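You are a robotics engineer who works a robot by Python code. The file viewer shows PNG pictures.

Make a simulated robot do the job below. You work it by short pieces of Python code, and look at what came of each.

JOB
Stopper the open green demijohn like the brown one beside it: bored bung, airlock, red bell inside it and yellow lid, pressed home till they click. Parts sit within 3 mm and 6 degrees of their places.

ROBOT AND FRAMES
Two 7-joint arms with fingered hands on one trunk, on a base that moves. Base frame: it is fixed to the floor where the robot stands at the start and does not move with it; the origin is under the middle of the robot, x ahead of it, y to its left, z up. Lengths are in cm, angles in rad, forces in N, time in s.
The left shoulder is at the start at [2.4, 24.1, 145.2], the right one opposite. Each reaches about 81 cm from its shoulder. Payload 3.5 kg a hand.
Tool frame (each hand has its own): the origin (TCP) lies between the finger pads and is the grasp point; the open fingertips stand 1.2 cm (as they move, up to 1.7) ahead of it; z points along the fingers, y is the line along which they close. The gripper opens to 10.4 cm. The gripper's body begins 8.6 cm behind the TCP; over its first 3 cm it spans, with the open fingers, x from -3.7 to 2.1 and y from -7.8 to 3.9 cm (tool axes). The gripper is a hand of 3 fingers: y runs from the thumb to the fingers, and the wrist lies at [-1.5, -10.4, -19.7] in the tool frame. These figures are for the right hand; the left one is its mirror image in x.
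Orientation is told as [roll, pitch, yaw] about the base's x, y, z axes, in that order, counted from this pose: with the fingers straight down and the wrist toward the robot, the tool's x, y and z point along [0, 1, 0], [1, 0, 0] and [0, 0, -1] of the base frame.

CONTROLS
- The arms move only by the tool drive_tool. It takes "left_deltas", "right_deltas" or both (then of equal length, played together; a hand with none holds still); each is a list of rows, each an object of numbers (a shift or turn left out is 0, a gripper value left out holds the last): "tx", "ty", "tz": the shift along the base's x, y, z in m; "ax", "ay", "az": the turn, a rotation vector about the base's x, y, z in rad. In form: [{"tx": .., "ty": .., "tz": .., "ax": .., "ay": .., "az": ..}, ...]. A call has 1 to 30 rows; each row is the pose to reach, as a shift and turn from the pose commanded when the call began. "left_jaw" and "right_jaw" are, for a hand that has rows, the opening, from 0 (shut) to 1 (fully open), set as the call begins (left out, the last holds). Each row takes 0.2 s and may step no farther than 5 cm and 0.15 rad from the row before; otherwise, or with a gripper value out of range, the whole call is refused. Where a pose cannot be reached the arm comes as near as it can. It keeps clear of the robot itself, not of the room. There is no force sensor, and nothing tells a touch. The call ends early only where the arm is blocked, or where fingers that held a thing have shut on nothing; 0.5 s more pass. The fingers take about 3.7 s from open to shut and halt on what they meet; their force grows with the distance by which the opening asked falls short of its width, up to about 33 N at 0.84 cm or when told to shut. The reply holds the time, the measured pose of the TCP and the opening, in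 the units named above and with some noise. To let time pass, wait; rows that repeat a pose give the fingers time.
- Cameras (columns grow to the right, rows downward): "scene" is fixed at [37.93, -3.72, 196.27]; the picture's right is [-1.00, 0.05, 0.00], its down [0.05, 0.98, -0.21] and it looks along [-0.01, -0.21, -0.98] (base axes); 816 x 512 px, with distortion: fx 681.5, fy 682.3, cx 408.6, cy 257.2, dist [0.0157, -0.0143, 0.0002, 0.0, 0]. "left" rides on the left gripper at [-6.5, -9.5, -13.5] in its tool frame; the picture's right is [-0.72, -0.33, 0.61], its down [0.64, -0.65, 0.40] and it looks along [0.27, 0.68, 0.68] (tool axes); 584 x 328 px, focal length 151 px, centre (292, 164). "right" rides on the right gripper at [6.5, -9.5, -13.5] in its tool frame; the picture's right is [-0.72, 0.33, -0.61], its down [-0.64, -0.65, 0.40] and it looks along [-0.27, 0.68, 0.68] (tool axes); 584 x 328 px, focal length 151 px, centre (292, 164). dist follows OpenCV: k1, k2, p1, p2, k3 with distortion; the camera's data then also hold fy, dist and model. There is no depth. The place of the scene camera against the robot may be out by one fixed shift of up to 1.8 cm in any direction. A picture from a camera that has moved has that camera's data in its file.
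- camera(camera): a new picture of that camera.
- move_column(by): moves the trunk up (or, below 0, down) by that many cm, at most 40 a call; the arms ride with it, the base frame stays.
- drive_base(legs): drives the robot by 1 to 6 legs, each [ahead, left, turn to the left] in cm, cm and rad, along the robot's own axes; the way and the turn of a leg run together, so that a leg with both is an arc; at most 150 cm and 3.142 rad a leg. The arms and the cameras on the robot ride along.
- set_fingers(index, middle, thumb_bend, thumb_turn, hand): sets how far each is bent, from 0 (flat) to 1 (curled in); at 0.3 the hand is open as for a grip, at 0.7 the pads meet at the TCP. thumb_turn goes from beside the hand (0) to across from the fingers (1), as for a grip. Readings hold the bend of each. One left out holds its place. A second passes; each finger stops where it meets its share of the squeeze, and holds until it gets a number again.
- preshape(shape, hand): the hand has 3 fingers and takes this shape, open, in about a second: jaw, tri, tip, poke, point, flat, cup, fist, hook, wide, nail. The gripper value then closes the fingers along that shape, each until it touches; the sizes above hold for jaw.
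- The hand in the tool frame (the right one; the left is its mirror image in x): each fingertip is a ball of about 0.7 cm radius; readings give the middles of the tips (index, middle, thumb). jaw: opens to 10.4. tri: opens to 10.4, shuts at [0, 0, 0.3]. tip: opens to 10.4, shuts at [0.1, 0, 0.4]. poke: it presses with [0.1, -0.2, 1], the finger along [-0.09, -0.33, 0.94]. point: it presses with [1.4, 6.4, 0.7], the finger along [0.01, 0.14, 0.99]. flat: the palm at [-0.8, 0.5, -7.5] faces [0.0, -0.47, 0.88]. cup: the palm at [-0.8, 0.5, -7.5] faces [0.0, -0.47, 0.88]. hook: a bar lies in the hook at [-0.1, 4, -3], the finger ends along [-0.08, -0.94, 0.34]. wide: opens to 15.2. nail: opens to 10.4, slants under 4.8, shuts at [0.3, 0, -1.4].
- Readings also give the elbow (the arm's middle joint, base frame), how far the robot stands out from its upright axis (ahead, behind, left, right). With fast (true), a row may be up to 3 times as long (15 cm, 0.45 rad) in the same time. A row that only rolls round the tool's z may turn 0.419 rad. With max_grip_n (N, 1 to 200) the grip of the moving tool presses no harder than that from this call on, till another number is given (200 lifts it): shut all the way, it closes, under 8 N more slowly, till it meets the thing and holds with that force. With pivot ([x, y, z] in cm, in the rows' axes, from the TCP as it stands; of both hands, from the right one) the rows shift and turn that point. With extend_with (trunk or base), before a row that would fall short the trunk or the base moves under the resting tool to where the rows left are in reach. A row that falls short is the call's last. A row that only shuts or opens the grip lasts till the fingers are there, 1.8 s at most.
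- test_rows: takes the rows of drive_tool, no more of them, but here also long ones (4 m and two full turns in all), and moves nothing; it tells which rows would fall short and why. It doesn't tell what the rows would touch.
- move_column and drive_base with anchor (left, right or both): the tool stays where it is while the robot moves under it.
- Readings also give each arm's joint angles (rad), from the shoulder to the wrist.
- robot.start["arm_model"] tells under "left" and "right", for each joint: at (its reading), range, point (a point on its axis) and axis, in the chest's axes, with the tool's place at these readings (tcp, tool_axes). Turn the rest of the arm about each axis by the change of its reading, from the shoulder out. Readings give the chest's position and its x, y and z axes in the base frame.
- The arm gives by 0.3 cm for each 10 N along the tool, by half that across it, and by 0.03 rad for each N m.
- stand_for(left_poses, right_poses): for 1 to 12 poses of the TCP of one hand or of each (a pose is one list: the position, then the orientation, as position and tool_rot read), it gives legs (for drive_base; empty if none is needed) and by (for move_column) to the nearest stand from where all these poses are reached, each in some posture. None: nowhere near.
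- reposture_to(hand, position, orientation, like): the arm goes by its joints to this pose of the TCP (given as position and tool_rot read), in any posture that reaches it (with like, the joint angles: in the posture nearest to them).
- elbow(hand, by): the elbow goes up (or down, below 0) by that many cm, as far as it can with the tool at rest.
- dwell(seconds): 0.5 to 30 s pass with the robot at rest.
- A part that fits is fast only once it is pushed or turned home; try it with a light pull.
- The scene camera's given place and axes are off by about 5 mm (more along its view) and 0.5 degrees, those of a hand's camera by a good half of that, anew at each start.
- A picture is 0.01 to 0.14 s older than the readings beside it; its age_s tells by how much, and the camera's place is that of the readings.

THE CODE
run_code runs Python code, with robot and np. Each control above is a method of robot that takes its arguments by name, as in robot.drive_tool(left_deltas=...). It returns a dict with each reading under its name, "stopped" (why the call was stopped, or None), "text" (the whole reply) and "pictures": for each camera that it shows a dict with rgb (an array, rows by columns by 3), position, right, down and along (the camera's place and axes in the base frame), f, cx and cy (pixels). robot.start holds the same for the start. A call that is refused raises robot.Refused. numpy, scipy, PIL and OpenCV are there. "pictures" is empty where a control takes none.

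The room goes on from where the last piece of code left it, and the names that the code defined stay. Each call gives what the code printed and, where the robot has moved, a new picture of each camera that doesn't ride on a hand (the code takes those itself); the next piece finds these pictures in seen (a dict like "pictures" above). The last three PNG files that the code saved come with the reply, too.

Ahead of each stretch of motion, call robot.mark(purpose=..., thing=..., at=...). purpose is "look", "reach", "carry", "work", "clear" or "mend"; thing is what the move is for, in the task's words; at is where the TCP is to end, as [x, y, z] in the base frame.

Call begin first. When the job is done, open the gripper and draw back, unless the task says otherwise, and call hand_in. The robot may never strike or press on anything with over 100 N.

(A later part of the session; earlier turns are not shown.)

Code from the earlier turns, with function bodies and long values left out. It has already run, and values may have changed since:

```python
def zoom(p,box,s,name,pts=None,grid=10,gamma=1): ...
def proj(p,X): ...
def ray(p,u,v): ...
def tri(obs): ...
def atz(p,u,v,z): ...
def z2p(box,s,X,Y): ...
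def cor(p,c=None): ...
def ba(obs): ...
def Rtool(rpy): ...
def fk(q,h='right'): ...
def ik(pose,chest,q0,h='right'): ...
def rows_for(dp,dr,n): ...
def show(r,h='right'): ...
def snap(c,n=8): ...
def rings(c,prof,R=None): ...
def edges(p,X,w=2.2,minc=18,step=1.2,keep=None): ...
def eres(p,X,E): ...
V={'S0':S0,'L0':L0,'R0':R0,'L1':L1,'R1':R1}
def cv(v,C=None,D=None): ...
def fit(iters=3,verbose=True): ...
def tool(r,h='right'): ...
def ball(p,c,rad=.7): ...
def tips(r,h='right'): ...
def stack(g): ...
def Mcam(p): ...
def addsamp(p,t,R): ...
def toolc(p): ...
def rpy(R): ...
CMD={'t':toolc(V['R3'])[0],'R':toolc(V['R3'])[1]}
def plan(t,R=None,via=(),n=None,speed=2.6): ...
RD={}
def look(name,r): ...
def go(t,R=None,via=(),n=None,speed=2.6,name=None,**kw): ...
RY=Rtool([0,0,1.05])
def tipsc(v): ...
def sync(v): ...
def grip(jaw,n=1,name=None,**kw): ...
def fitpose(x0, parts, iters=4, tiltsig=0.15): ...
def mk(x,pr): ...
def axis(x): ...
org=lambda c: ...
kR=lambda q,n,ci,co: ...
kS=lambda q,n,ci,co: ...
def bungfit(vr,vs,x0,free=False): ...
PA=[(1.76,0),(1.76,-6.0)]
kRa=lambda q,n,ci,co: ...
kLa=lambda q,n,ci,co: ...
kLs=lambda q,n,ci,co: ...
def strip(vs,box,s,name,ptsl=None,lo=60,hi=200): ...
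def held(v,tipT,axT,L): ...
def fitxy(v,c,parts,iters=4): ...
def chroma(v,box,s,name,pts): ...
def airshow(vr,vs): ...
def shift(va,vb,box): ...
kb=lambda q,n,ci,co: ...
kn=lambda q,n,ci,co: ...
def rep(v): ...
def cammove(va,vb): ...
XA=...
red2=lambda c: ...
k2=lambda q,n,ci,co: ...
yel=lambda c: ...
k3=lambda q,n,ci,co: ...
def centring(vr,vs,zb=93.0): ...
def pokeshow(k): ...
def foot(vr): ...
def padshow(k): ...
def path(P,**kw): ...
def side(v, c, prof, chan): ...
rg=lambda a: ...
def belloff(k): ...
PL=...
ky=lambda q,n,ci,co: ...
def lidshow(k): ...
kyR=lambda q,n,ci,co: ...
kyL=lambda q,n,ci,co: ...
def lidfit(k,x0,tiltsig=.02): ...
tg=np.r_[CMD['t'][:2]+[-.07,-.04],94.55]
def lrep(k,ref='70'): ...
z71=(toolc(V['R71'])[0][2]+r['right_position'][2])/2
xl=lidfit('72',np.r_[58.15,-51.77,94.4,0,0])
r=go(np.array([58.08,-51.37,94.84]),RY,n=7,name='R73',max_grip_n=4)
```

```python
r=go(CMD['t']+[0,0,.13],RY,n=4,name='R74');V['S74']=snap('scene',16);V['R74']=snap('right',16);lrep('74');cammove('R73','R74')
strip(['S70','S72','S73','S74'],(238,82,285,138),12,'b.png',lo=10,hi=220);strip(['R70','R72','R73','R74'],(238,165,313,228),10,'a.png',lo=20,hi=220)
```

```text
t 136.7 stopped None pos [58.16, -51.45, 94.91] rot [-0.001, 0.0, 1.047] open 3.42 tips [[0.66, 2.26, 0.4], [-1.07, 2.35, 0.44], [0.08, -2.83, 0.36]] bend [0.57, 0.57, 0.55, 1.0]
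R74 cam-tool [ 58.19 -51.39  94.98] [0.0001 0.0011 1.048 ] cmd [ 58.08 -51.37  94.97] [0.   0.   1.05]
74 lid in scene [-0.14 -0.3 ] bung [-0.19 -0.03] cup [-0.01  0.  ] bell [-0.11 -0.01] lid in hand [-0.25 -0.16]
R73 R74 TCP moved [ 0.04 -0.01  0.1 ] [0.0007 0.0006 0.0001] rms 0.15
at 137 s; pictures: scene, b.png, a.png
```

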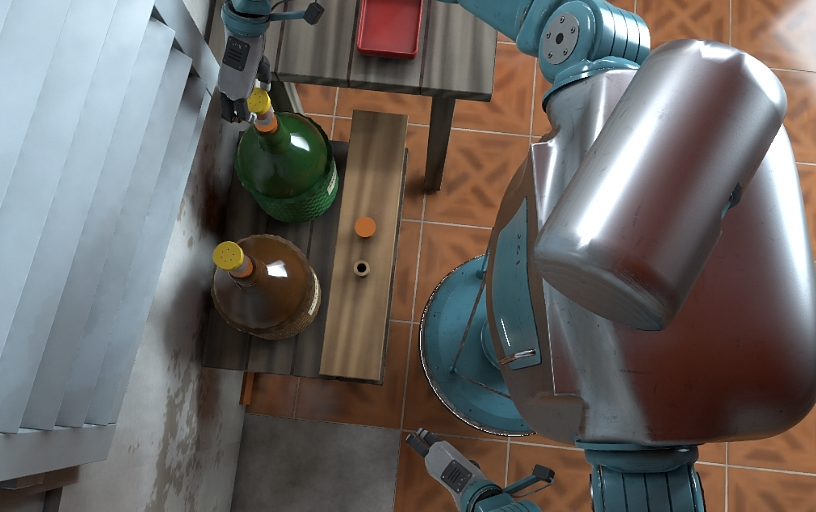

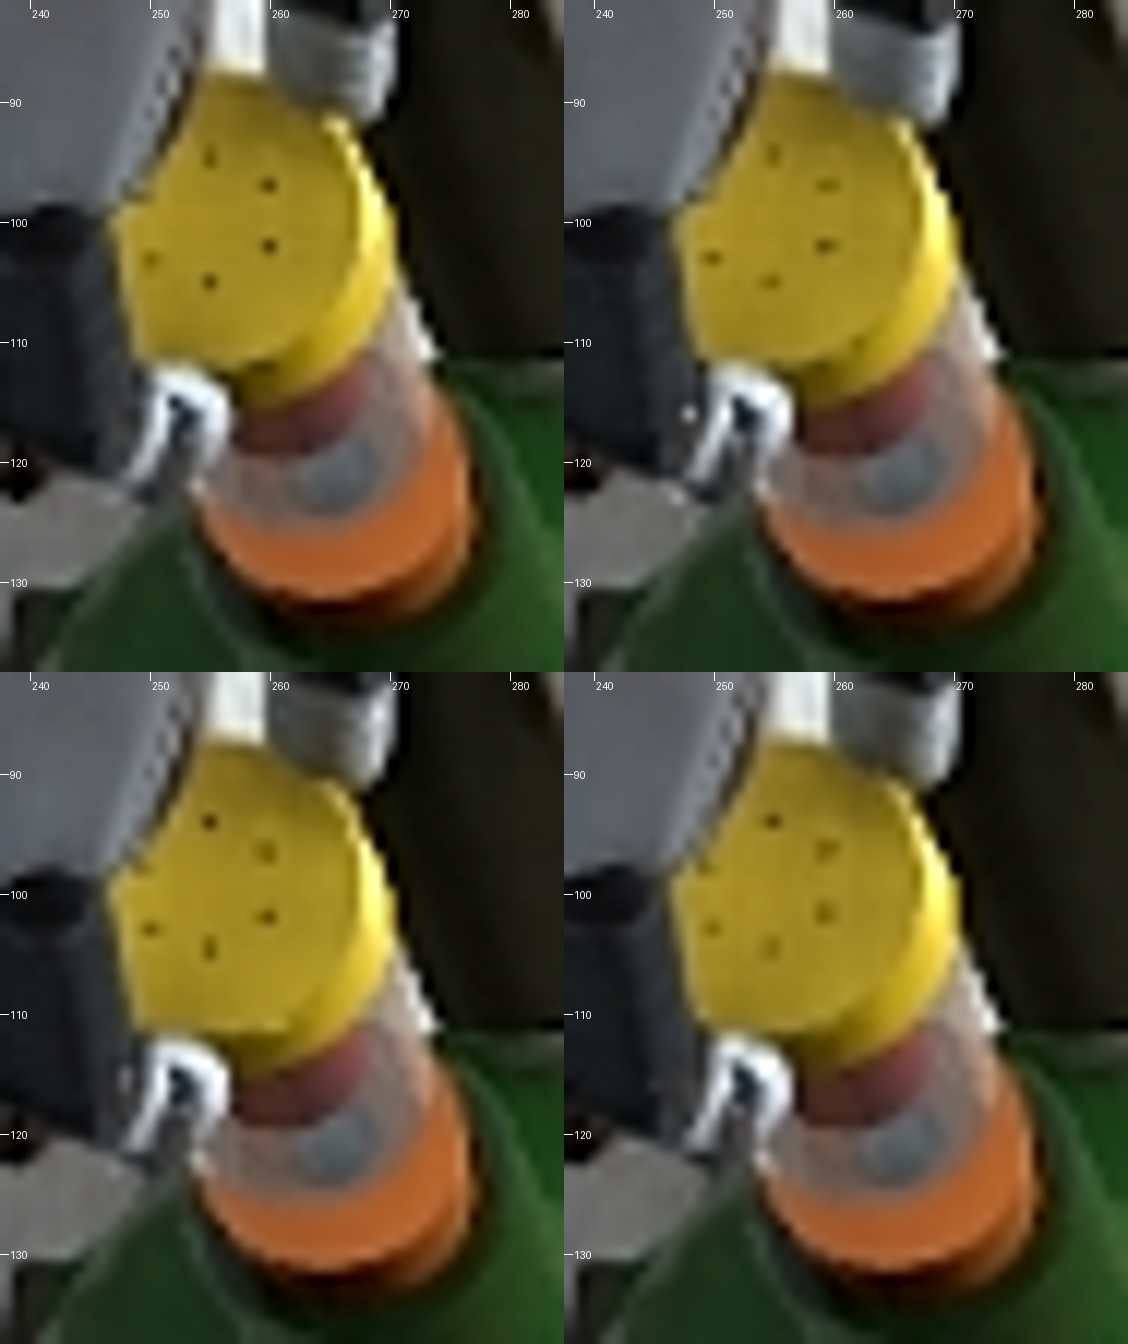

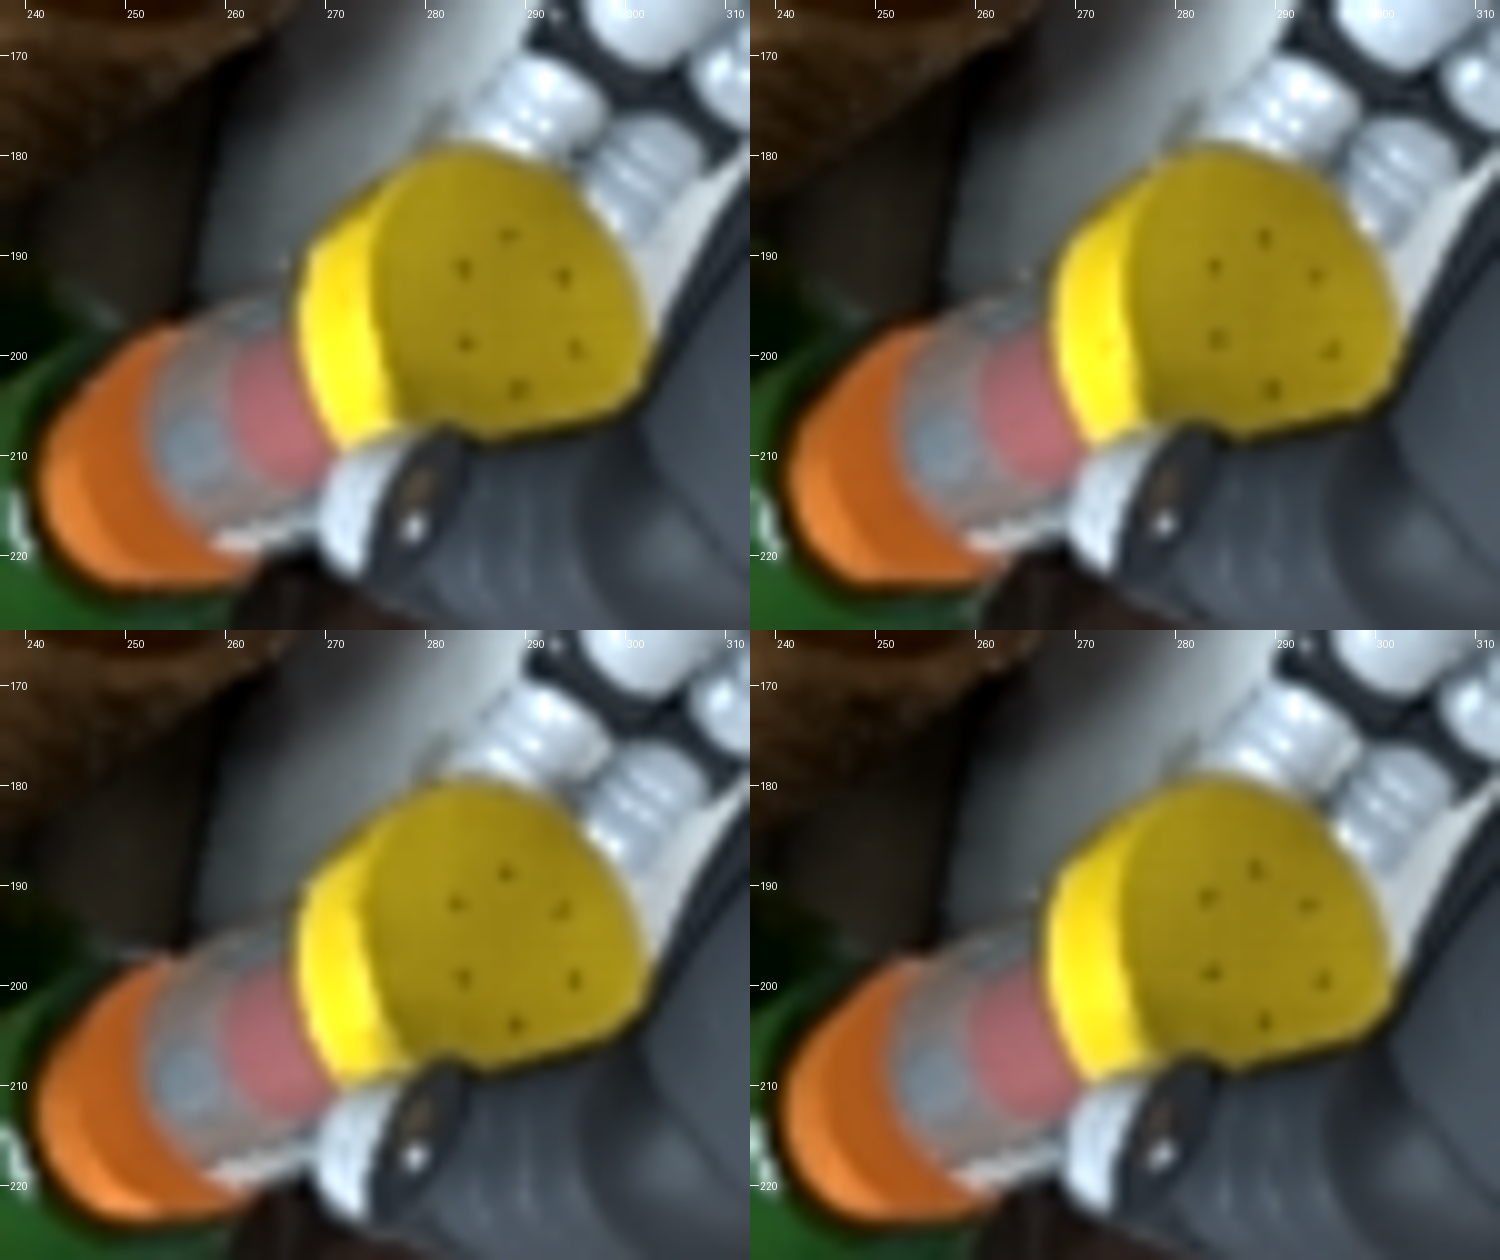

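```python
robot.mark(purpose="work",thing="yellow lid",at=[58.1,-51.4,95.2])
go((58.08,-51.37,95.19),RY,n=2,name='R75')
V['S75']=snap('scene',12)
lrep('72');lrep('74');lrep('75')
print(RD['R75']['right_position'],RD['R75']['right_opening'],RD['R75']['right_fingertips'])
```

```text
t 137.4 stopped None pos [58.14, -51.35, 95.13] rot [-0.001, 0.0, 1.047] open 3.42 tips [[0.66, 2.26, 0.4], [-1.07, 2.35, 0.44], [0.08, -2.83, 0.36]] bend [0.58, 0.57, 0.55, 1.0]
R75 cam-tool [ 58.21 -51.55  95.23] [0.0004 0.0013 1.0483] cmd [ 58.08 -51.37  95.19] [0.   0.   1.05]
72 lid in scene [-0.14  0.06] bung [-0.21  0.05] cup [-0.04  0.03] bell [-0.13  0.05] lid in hand [0.99 0.04]
74 lid in scene [-0.14 -0.3 ] bung [-0.19 -0.03] cup [-0.01  0.  ] bell [-0.11 -0.01] lid in hand [-0.25 -0.16]
75 lid in scene [-0.76 -0.81] bung [-0.21 -0.03] cup [-0.    0.01] bell [ 0.04 -0.03] lid in hand [-0.25 -0.15]
[58.14, -51.35, 95.13] 3.42 [[0.66, 2.26, 0.4], [-1.07, 2.35, 0.44], [0.08, -2.83, 0.36]]
at 137 s; pictures: scene
```

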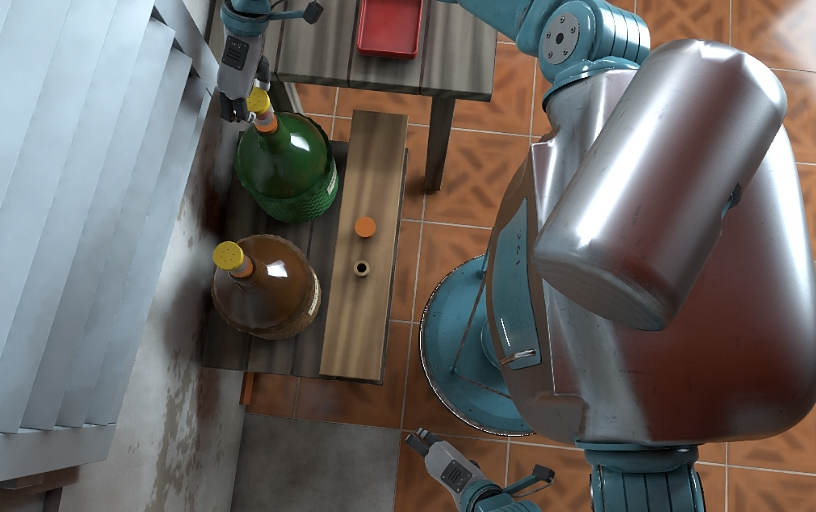

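```python
strip(['S70','S72','S74','S75'],(228,72,286,138),9,'a.png')
strip(['R70','R72','R74','R75'],(232,160,317,232),7,'b.png')
for k in ['66','67','68','69','70','71','72','73','74','75']:
    if 'R'+k in RD:
        r=RD['R'+k];print(k,r['t'],r['right_position'],r['right_tool_rot'],r['right_opening'],r['right_fingertips'], toolc(V['R'+k])[0].round(2))
print(XA,PA,PL)
```

```text
66 123.9 [44.73, -21.36, 72.29] [0.002, 0.001, 1.047] 3.67 [[0.56, 2.3, 0.41], [-1.04, 2.35, 0.41], [-0.04, -2.98, 0.34]] [ 44.75 -21.46  72.13]
67 125.4 [44.91, -21.26, 75.13] [0.0, 0.001, 1.047] 3.41 [[0.56, 2.3, 0.41], [-1.22, 2.34, 0.34], [0.05, -2.89, 0.33]] [ 44.9  -21.45  75.31]
68 129.9 [58.18, -51.5, 96.86] [0.002, 0.001, 1.047] 3.43 [[0.51, 2.26, 0.41], [-1.09, 2.25, 0.35], [0.05, -2.89, 0.33]] [ 58.13 -51.46  96.85]
69 130.8 [58.34, -51.36, 95.6] [0.0, 0.001, 1.047] 3.53 [[0.64, 2.26, 0.39], [-1.09, 2.25, 0.35], [-0.02, -2.79, 0.25]] [ 58.26 -51.38  95.76]
70 132.0 [58.21, -51.41, 94.74] [0.0, 0.001, 1.047] 3.56 [[0.64, 2.26, 0.39], [-1.09, 2.25, 0.35], [0.01, -2.81, 0.32]] [ 58.16 -51.3   94.74]
71 133.2 [58.19, -51.55, 94.54] [-0.005, -0.003, 1.049] 3.57 [[0.64, 2.26, 0.39], [-1.1, 2.29, 0.28], [0.15, -2.84, 0.3]] [ 58.19 -51.42  94.59]
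72 134.1 [58.17, -51.32, 94.69] [-0.001, 0.0, 1.047] 3.52 [[0.51, 2.23, 0.39], [-1.07, 2.35, 0.44], [0.15, -2.84, 0.3]] [ 58.29 -51.39  94.57]
73 135.7 [58.07, -51.31, 94.81] [-0.001, 0.0, 1.047] 3.35 [[0.66, 2.26, 0.4], [-1.07, 2.35, 0.44], [0.08, -2.87, 0.43]] [ 58.18 -51.51  94.86]
74 136.7 [58.16, -51.45, 94.91] [-0.001, 0.0, 1.047] 3.42 [[0.66, 2.26, 0.4], [-1.07, 2.35, 0.44], [0.08, -2.83, 0.36]] [ 58.19 -51.38  94.98]
75 137.4 [58.14, -51.35, 95.13] [-0.001, 0.0, 1.047] 3.42 [[0.66, 2.26, 0.4], [-1.07, 2.35, 0.44], [0.08, -2.83, 0.36]] [ 58.21 -51.55  95.23]
[ 58.19 -51.8   94.1    0.     0.  ] [(1.76, 0), (1.76, -6.0)] [(np.float64(2.1491663528642833), 0), (np.float64(2.1491663528642833), np.float64(-1.1330386174358889))]
at 137 s; pictures: a.png, b.png
```

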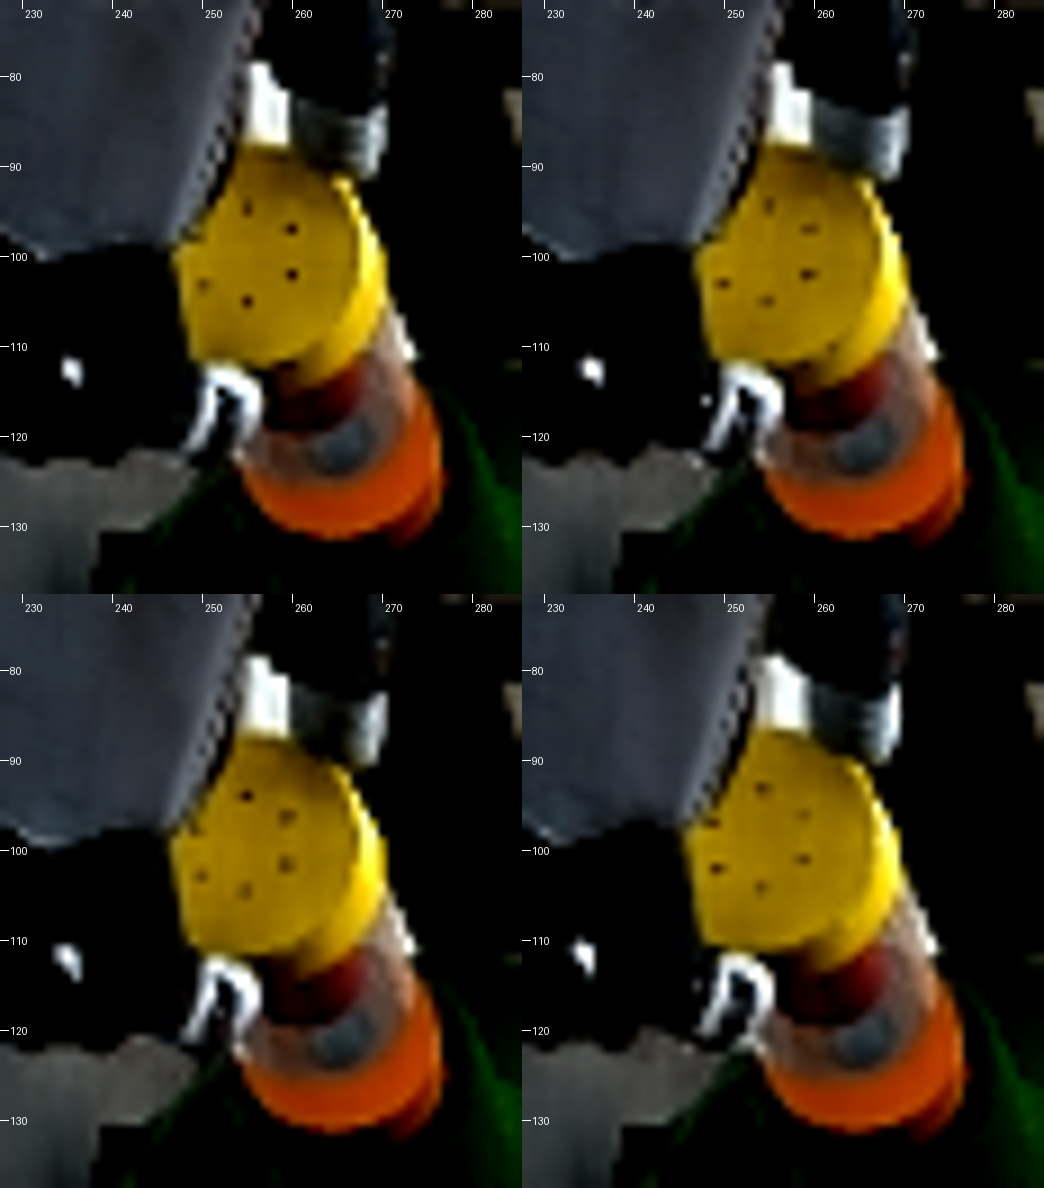

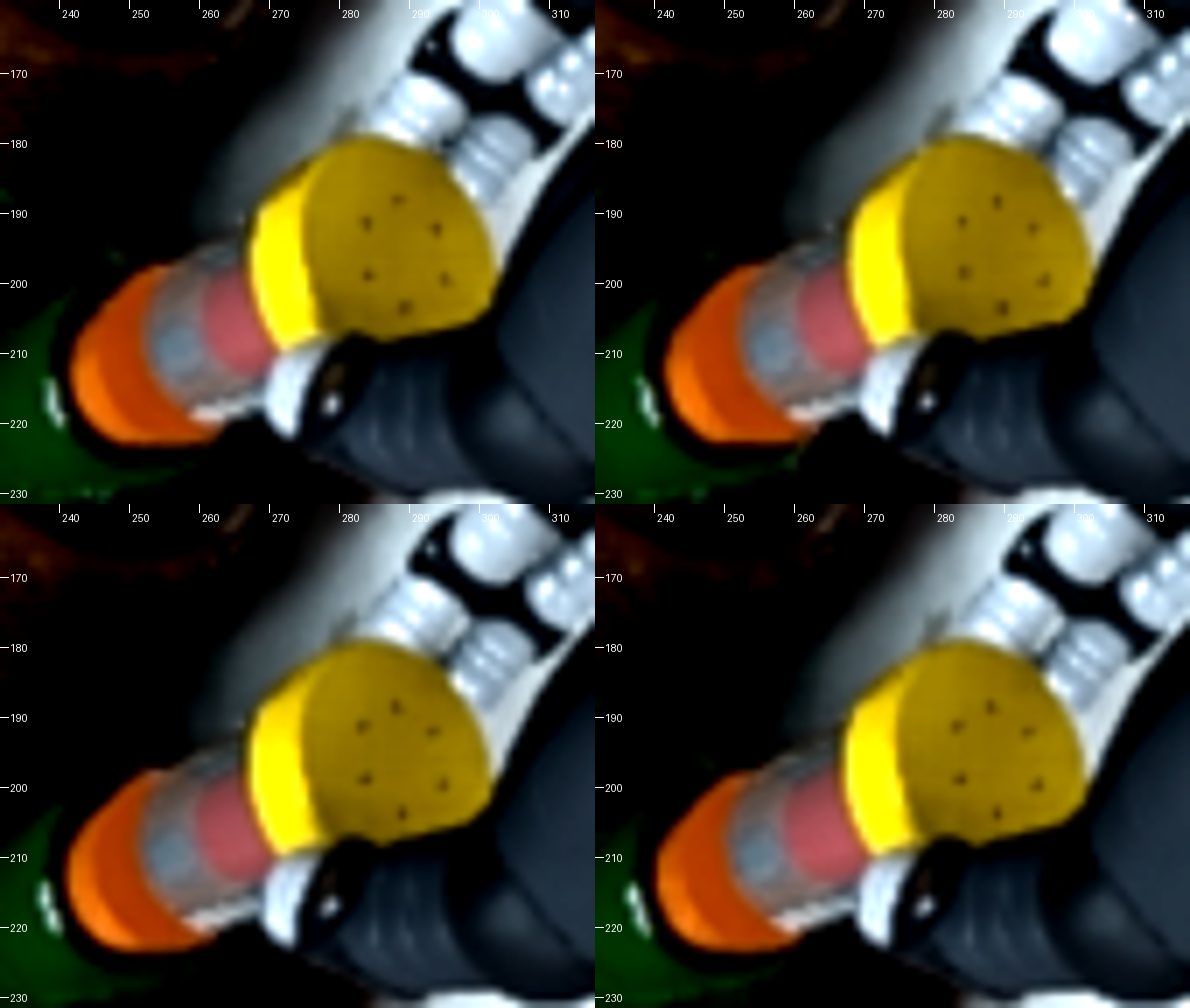

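```python
for k in ['69','70','71','72','73','74','75']:
    if 'S'+k in V:
        try: lrep(k)
        except Exception as e: print(k,e)
for k in ['70','71','72','73','74','75']:
    if 'S'+k in V:
        print(k); x=lidfit(k,[58.2,-51.8,94.4,0,0]); print(x.round(3))
print([k for k in V.keys()])
```

```text
69 lid in scene [-1.92 -2.6 ] bung [-0.19 -0.03] cup [ 0.01 -0.02] bell [ 0.   -0.01] lid in hand [ 0.27 -0.02]
70 lid in scene [-0. -0.] bung [0.08 0.06] cup [-0.01  0.06] bell [0.11 0.18] lid in hand [ 0.39 -0.03]
71 lid in scene [-0.08 -0.11] bung [-0.15 -0.04] cup [-0.05 -0.04] bell [-0.02 -0.  ] lid in hand [ 1.27 -0.4 ]
72 lid in scene [-0.14  0.06] bung [-0.21  0.05] cup [-0.04  0.03] bell [-0.13  0.05] lid in hand [0.99 0.04]
73 lid in scene [-0.09 -0.19] bung [-0.21 -0.02] cup [-0.01 -0.03] bell [-0.01  0.07] lid in hand [ 0.09 -0.12]
74 lid in scene [-0.14 -0.3 ] bung [-0.19 -0.03] cup [-0.01  0.  ] bell [-0.11 -0.01] lid in hand [-0.25 -0.16]
75 lid in scene [-0.76 -0.81] bung [-0.21 -0.03] cup [-0.    0.01] bell [ 0.04 -0.03] lid in hand [-0.25 -0.15]
70
pose [ 58.12 -51.72  94.51] tilt deg [-0.5  0.1] sd [0.021 0.016 0.034 0.013 0.01 ] [(57, 0.29), (19, 0.41)]
lid in tool [-0.17 -0.39  0.23]
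[ 58.118 -51.72   94.507  -0.009   0.002]
71
pose [ 58.22 -51.79  94.37] tilt deg [ 1.2 -0.2] sd [0.014 0.013 0.022 0.015 0.01 ] [(57, 0.32), (20, 0.3)]
lid in tool [-0.2  -0.31  0.22]
[ 58.218 -51.79   94.374   0.021  -0.004]
72
pose [ 58.29 -51.78  94.33] tilt deg [-0.1 -0.2] sd [0.015 0.012 0.023 0.012 0.009] [(57, 0.31), (20, 0.24)]
lid in tool [-0.2  -0.34  0.24]
[ 58.286 -51.781  94.326  -0.003  -0.003]
73
pose [ 58.23 -51.84  94.37] tilt deg [ 0.1 -2.5] sd [0.018 0.014 0.029 0.013 0.012] [(58, 0.29), (16, 0.28)]
lid in tool [-0.22 -0.26  0.5 ]
[ 58.233 -51.839  94.367   0.002  -0.044]
74
pose [ 58.15 -51.76  94.65] tilt deg [-0.2  0.8] sd [0.018 0.013 0.028 0.012 0.009] [(58, 0.28), (19, 0.36)]
lid in tool [-0.15 -0.35  0.33]
[ 58.149 -51.764  94.645  -0.004   0.015]
75
pose [ 58.28 -51.82  94.68] tilt deg [-0.1 -0.9] sd [0.018 0.014 0.027 0.014 0.009] [(57, 0.25), (19, 0.34)]
lid in tool [-0.2  -0.2   0.55]
[ 58.282 -51.822  94.679  -0.001  -0.016]
['S0', 'L0', 'R0', 'L1', 'R1', 'R2', 'L2', 'R3', 'L3', 'R4', 'L4', 'S4', 'R5', 'L5', 'R6', 'R7', 'L7', 'R8', 'S8', 'L8', 'R9', 'S9', 'R10', 'S10', 'R11', 'S11', 'R12', 'S12', 'R13', 'S13', 'L13', 'R14', 'L14', 'R15', 'L15', 'R16', 'L16', 'S16', 'R17', 'S17', 'R18', 'S18', 'R19', 'S19', 'R20', 'S20', 'R21', 'S21', 'R22', 'S22', 'R23', 'S23', 'R24', 'S24', 'R25', 'S25', 'R26', 'S26', 'R27', 'S27', 'R28', 'S28', 'R29', 'S29', 'R30', 'S30', 'R31', 'S31', 'R32', 'S32', 'R33', 'S33', 'R34', 'S34', 'R35', 'S35', 'R36', 'S36', 'R37', 'S37', 'R38', 'S38', 'R39', 'S39', 'R40', 'S40', 'R41', 'S41', 'R42', 'S42', 'L42', 'R43', 'R44', 'R45', 'S45', 'R46', 'S46', 'R47', 'S47', 'R48', 'S48', 'R49', 'S49', 'R50', 'S50', 'R51', 'S51', 'R52', 'S52', 'R53', 'S53', 'R54', 'S54', 'R55', 'S55', 'R56', 'S56', 'R57', 'S57', 'R58', 'S58', 'R59',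 'S59', 'R60', 'S60', 'R61', 'S61', 'R62', 'S62', 'R63', 'S63', 'R64', 'L64', 'S64', 'R65', 'L65', 'R66', 'L66', 'R67', 'L67', 'R68', 'S68', 'R69', 'S69', 'R70', 'S70', 'R71', 'S71', 'R72', 'S72', 'R73', 'S73', 'R74', 'S74', 'R75', 'S75']
at 137 s; pictures: a.png, b.png
```

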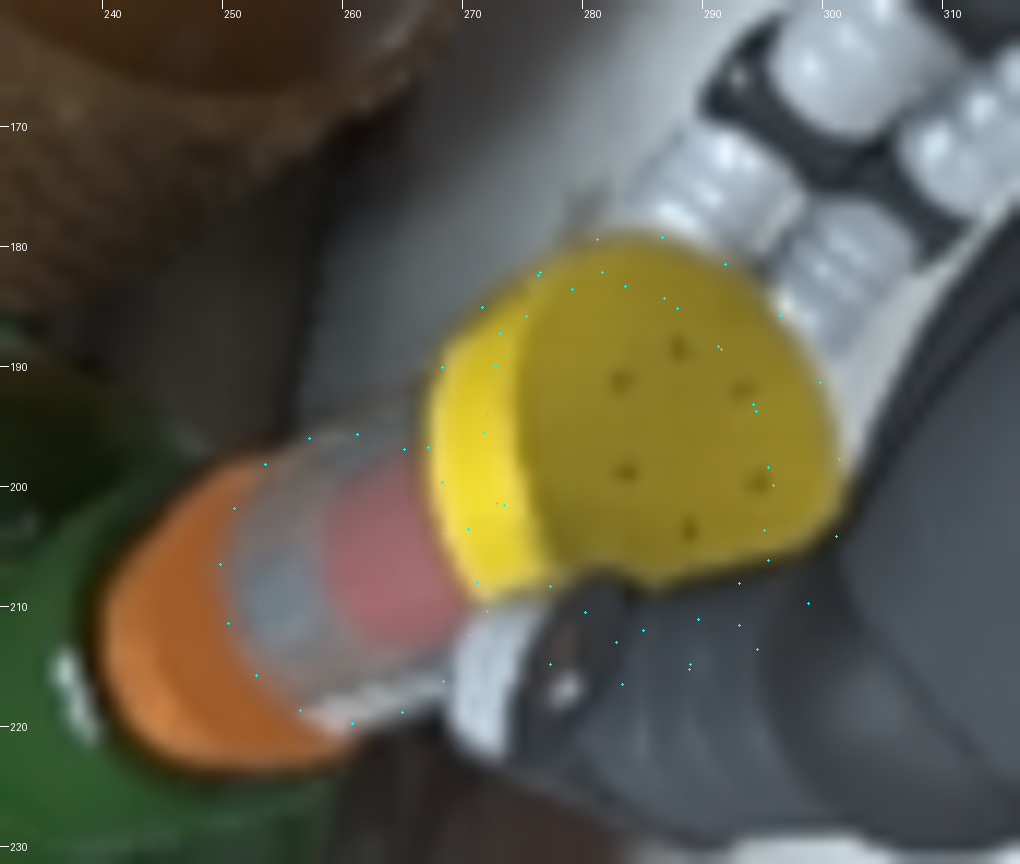

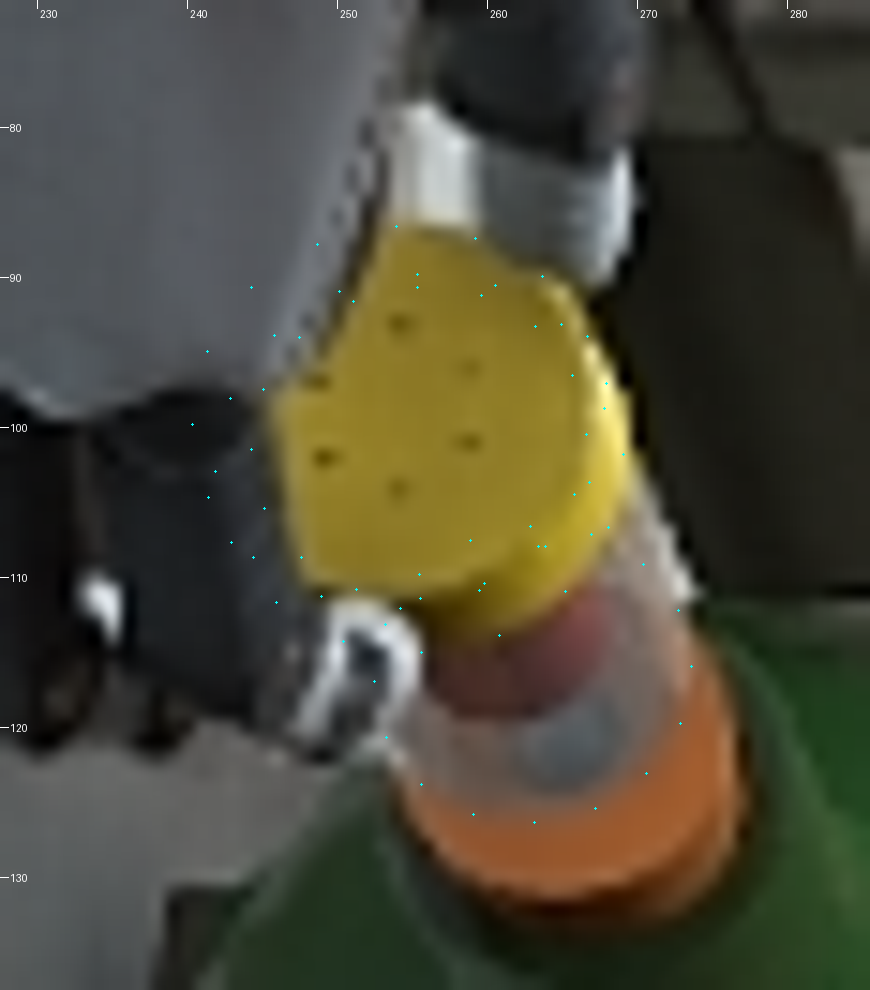

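```python
robot.mark(purpose="mend",thing="yellow lid",at=[58.1,-51.4,97.4])
go((58.03,-51.37,97.4),RY,n=4,name='R76',max_grip_n=8)
V['S76']=snap('scene',12)
lrep('76')
x=lidfit('76',[58.2,-51.8,96.9,0,0])
print(foot('R76'))
```

```text
t 138.5 stopped None pos [58.2, -51.49, 97.41] rot [-0.001, 0.0, 1.047] open 3.56 tips [[0.41, 2.28, 0.45], [-1.07, 2.35, 0.44], [0.08, -2.83, 0.36]] bend [0.58, 0.58, 0.55, 1.0]
R76 cam-tool [ 58.19 -51.43  97.34] [-0.0019 -0.001   1.048 ] cmd [ 58.03 -51.37  97.4 ] [0.   0.   1.05]
76 lid in scene [-3.63 -7.39] bung [-0.22 -0.03] cup [ 0.02 -0.  ] bell [ 0.   -0.02] lid in hand [ 0.24 -0.13]
pose [ 58.2  -51.82  97.03] tilt deg [ 0.  -0.1] sd [0.018 0.015 0.027 0.014 0.012] [(51, 0.29), (19, 0.33)]
lid in tool [-0.2  -0.33  0.31]
R76 bell foot [ 58.19 -51.86] cup [ 58.2  -51.78] off [-0.01 -0.07]
None
at 139 s; pictures: scene, a.png, b.png
```

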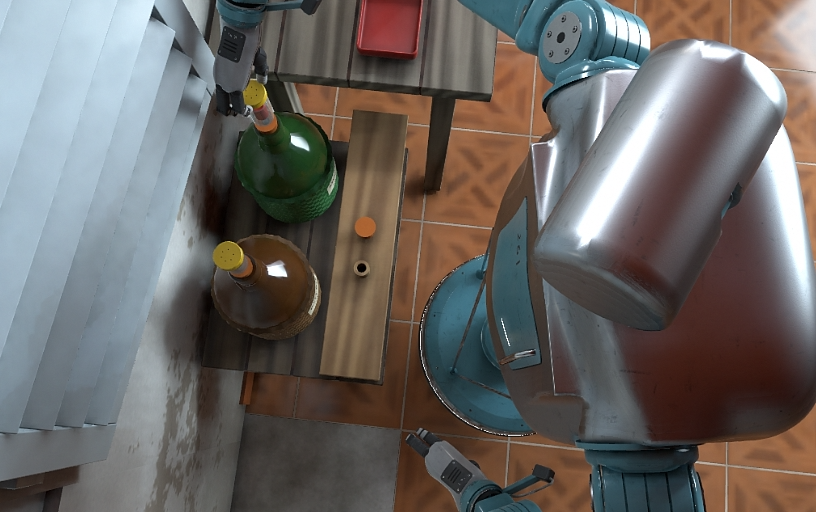

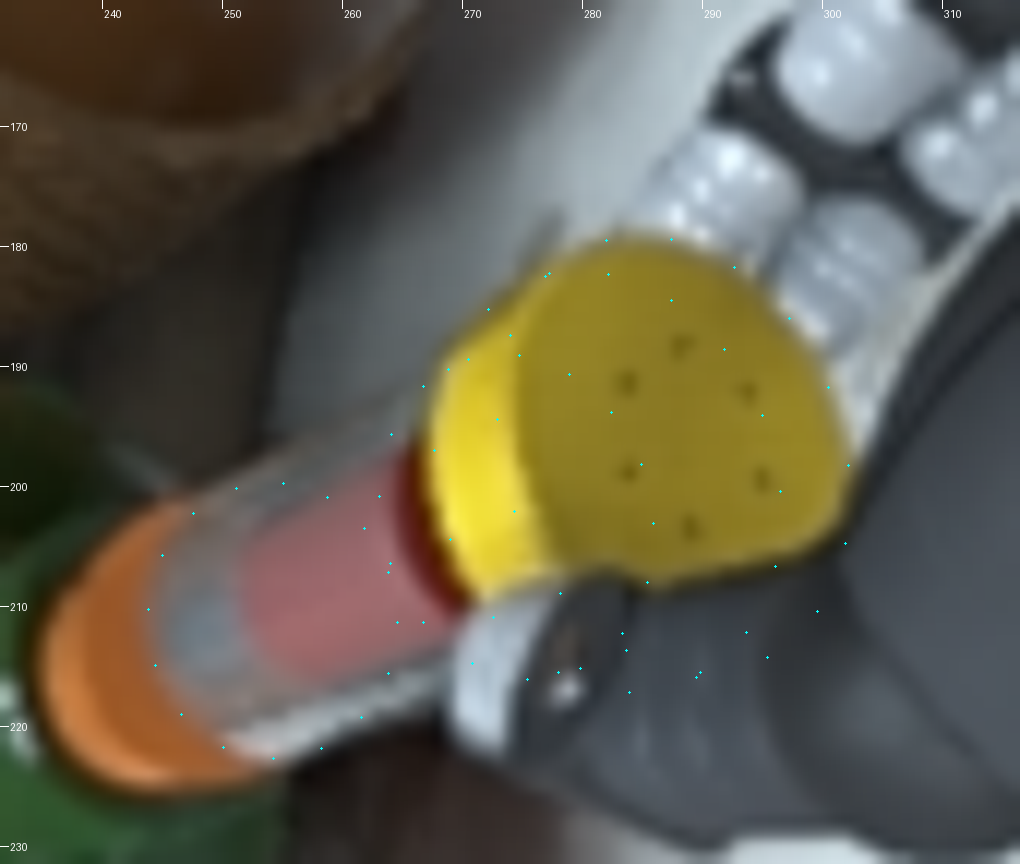

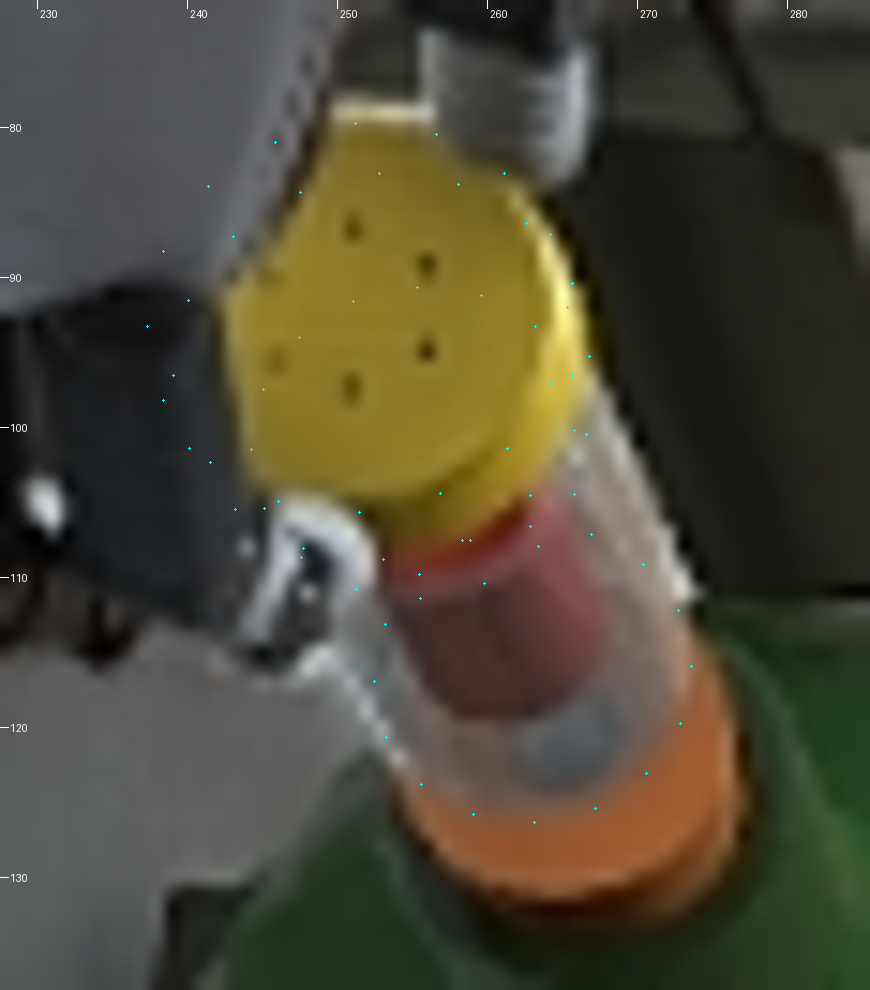

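```python
robot.mark(purpose="mend",thing="yellow lid",at=[58.15,-51.45,94.5])
pts=[(58.03,-51.37,96.8),(58.03,-51.36,96.1),(58.03,-51.36,95.5),(58.03,-51.36,95.0),(58.03,-51.37,94.6),(58.03,-51.45,94.25),(58.03,-51.52,93.95),(58.03,-51.58,93.7),(58.03,-51.62,93.5)]
r=path(pts,max_grip_n=24)
look('R77',r)
V['S77']=snap('scene',12)
lrep('77')
x=lidfit('77',[58.2,-51.8,94.4,0,0])
foot('R77')
```

```text
t 140.6 stopped None pos [58.16, -51.48, 94.36] rot [-0.005, -0.005, 1.046] open 3.29 tips [[0.54, 2.18, 0.46], [-1.09, 2.21, 0.31], [0.06, -2.69, 0.3]] bend [0.59, 0.58, 0.55, 1.0]
R77 cam-tool [ 58.09 -51.45  94.46] [-0.0064 -0.0065  1.0476] cmd [ 58.03 -51.62  93.5 ] [0.   0.   1.05]
77 lid in scene [-0.18  0.15] bung [-0.31 -0.09] cup [-0.13 -0.1 ] bell [0.64 0.06] lid in hand [ 1.8  -0.67]
pose [ 58.19 -51.84  94.28] tilt deg [4.8 1.1] sd [0.022 0.016 0.034 0.017 0.011] [(56, 0.3), (20, 0.41)]
lid in tool [-0.28 -0.29  0.19]
R77 bell foot [ 58.19 -51.75] cup [ 58.21 -51.77] off [-0.02  0.02]
at 141 s; pictures: scene, a.png, b.png
```

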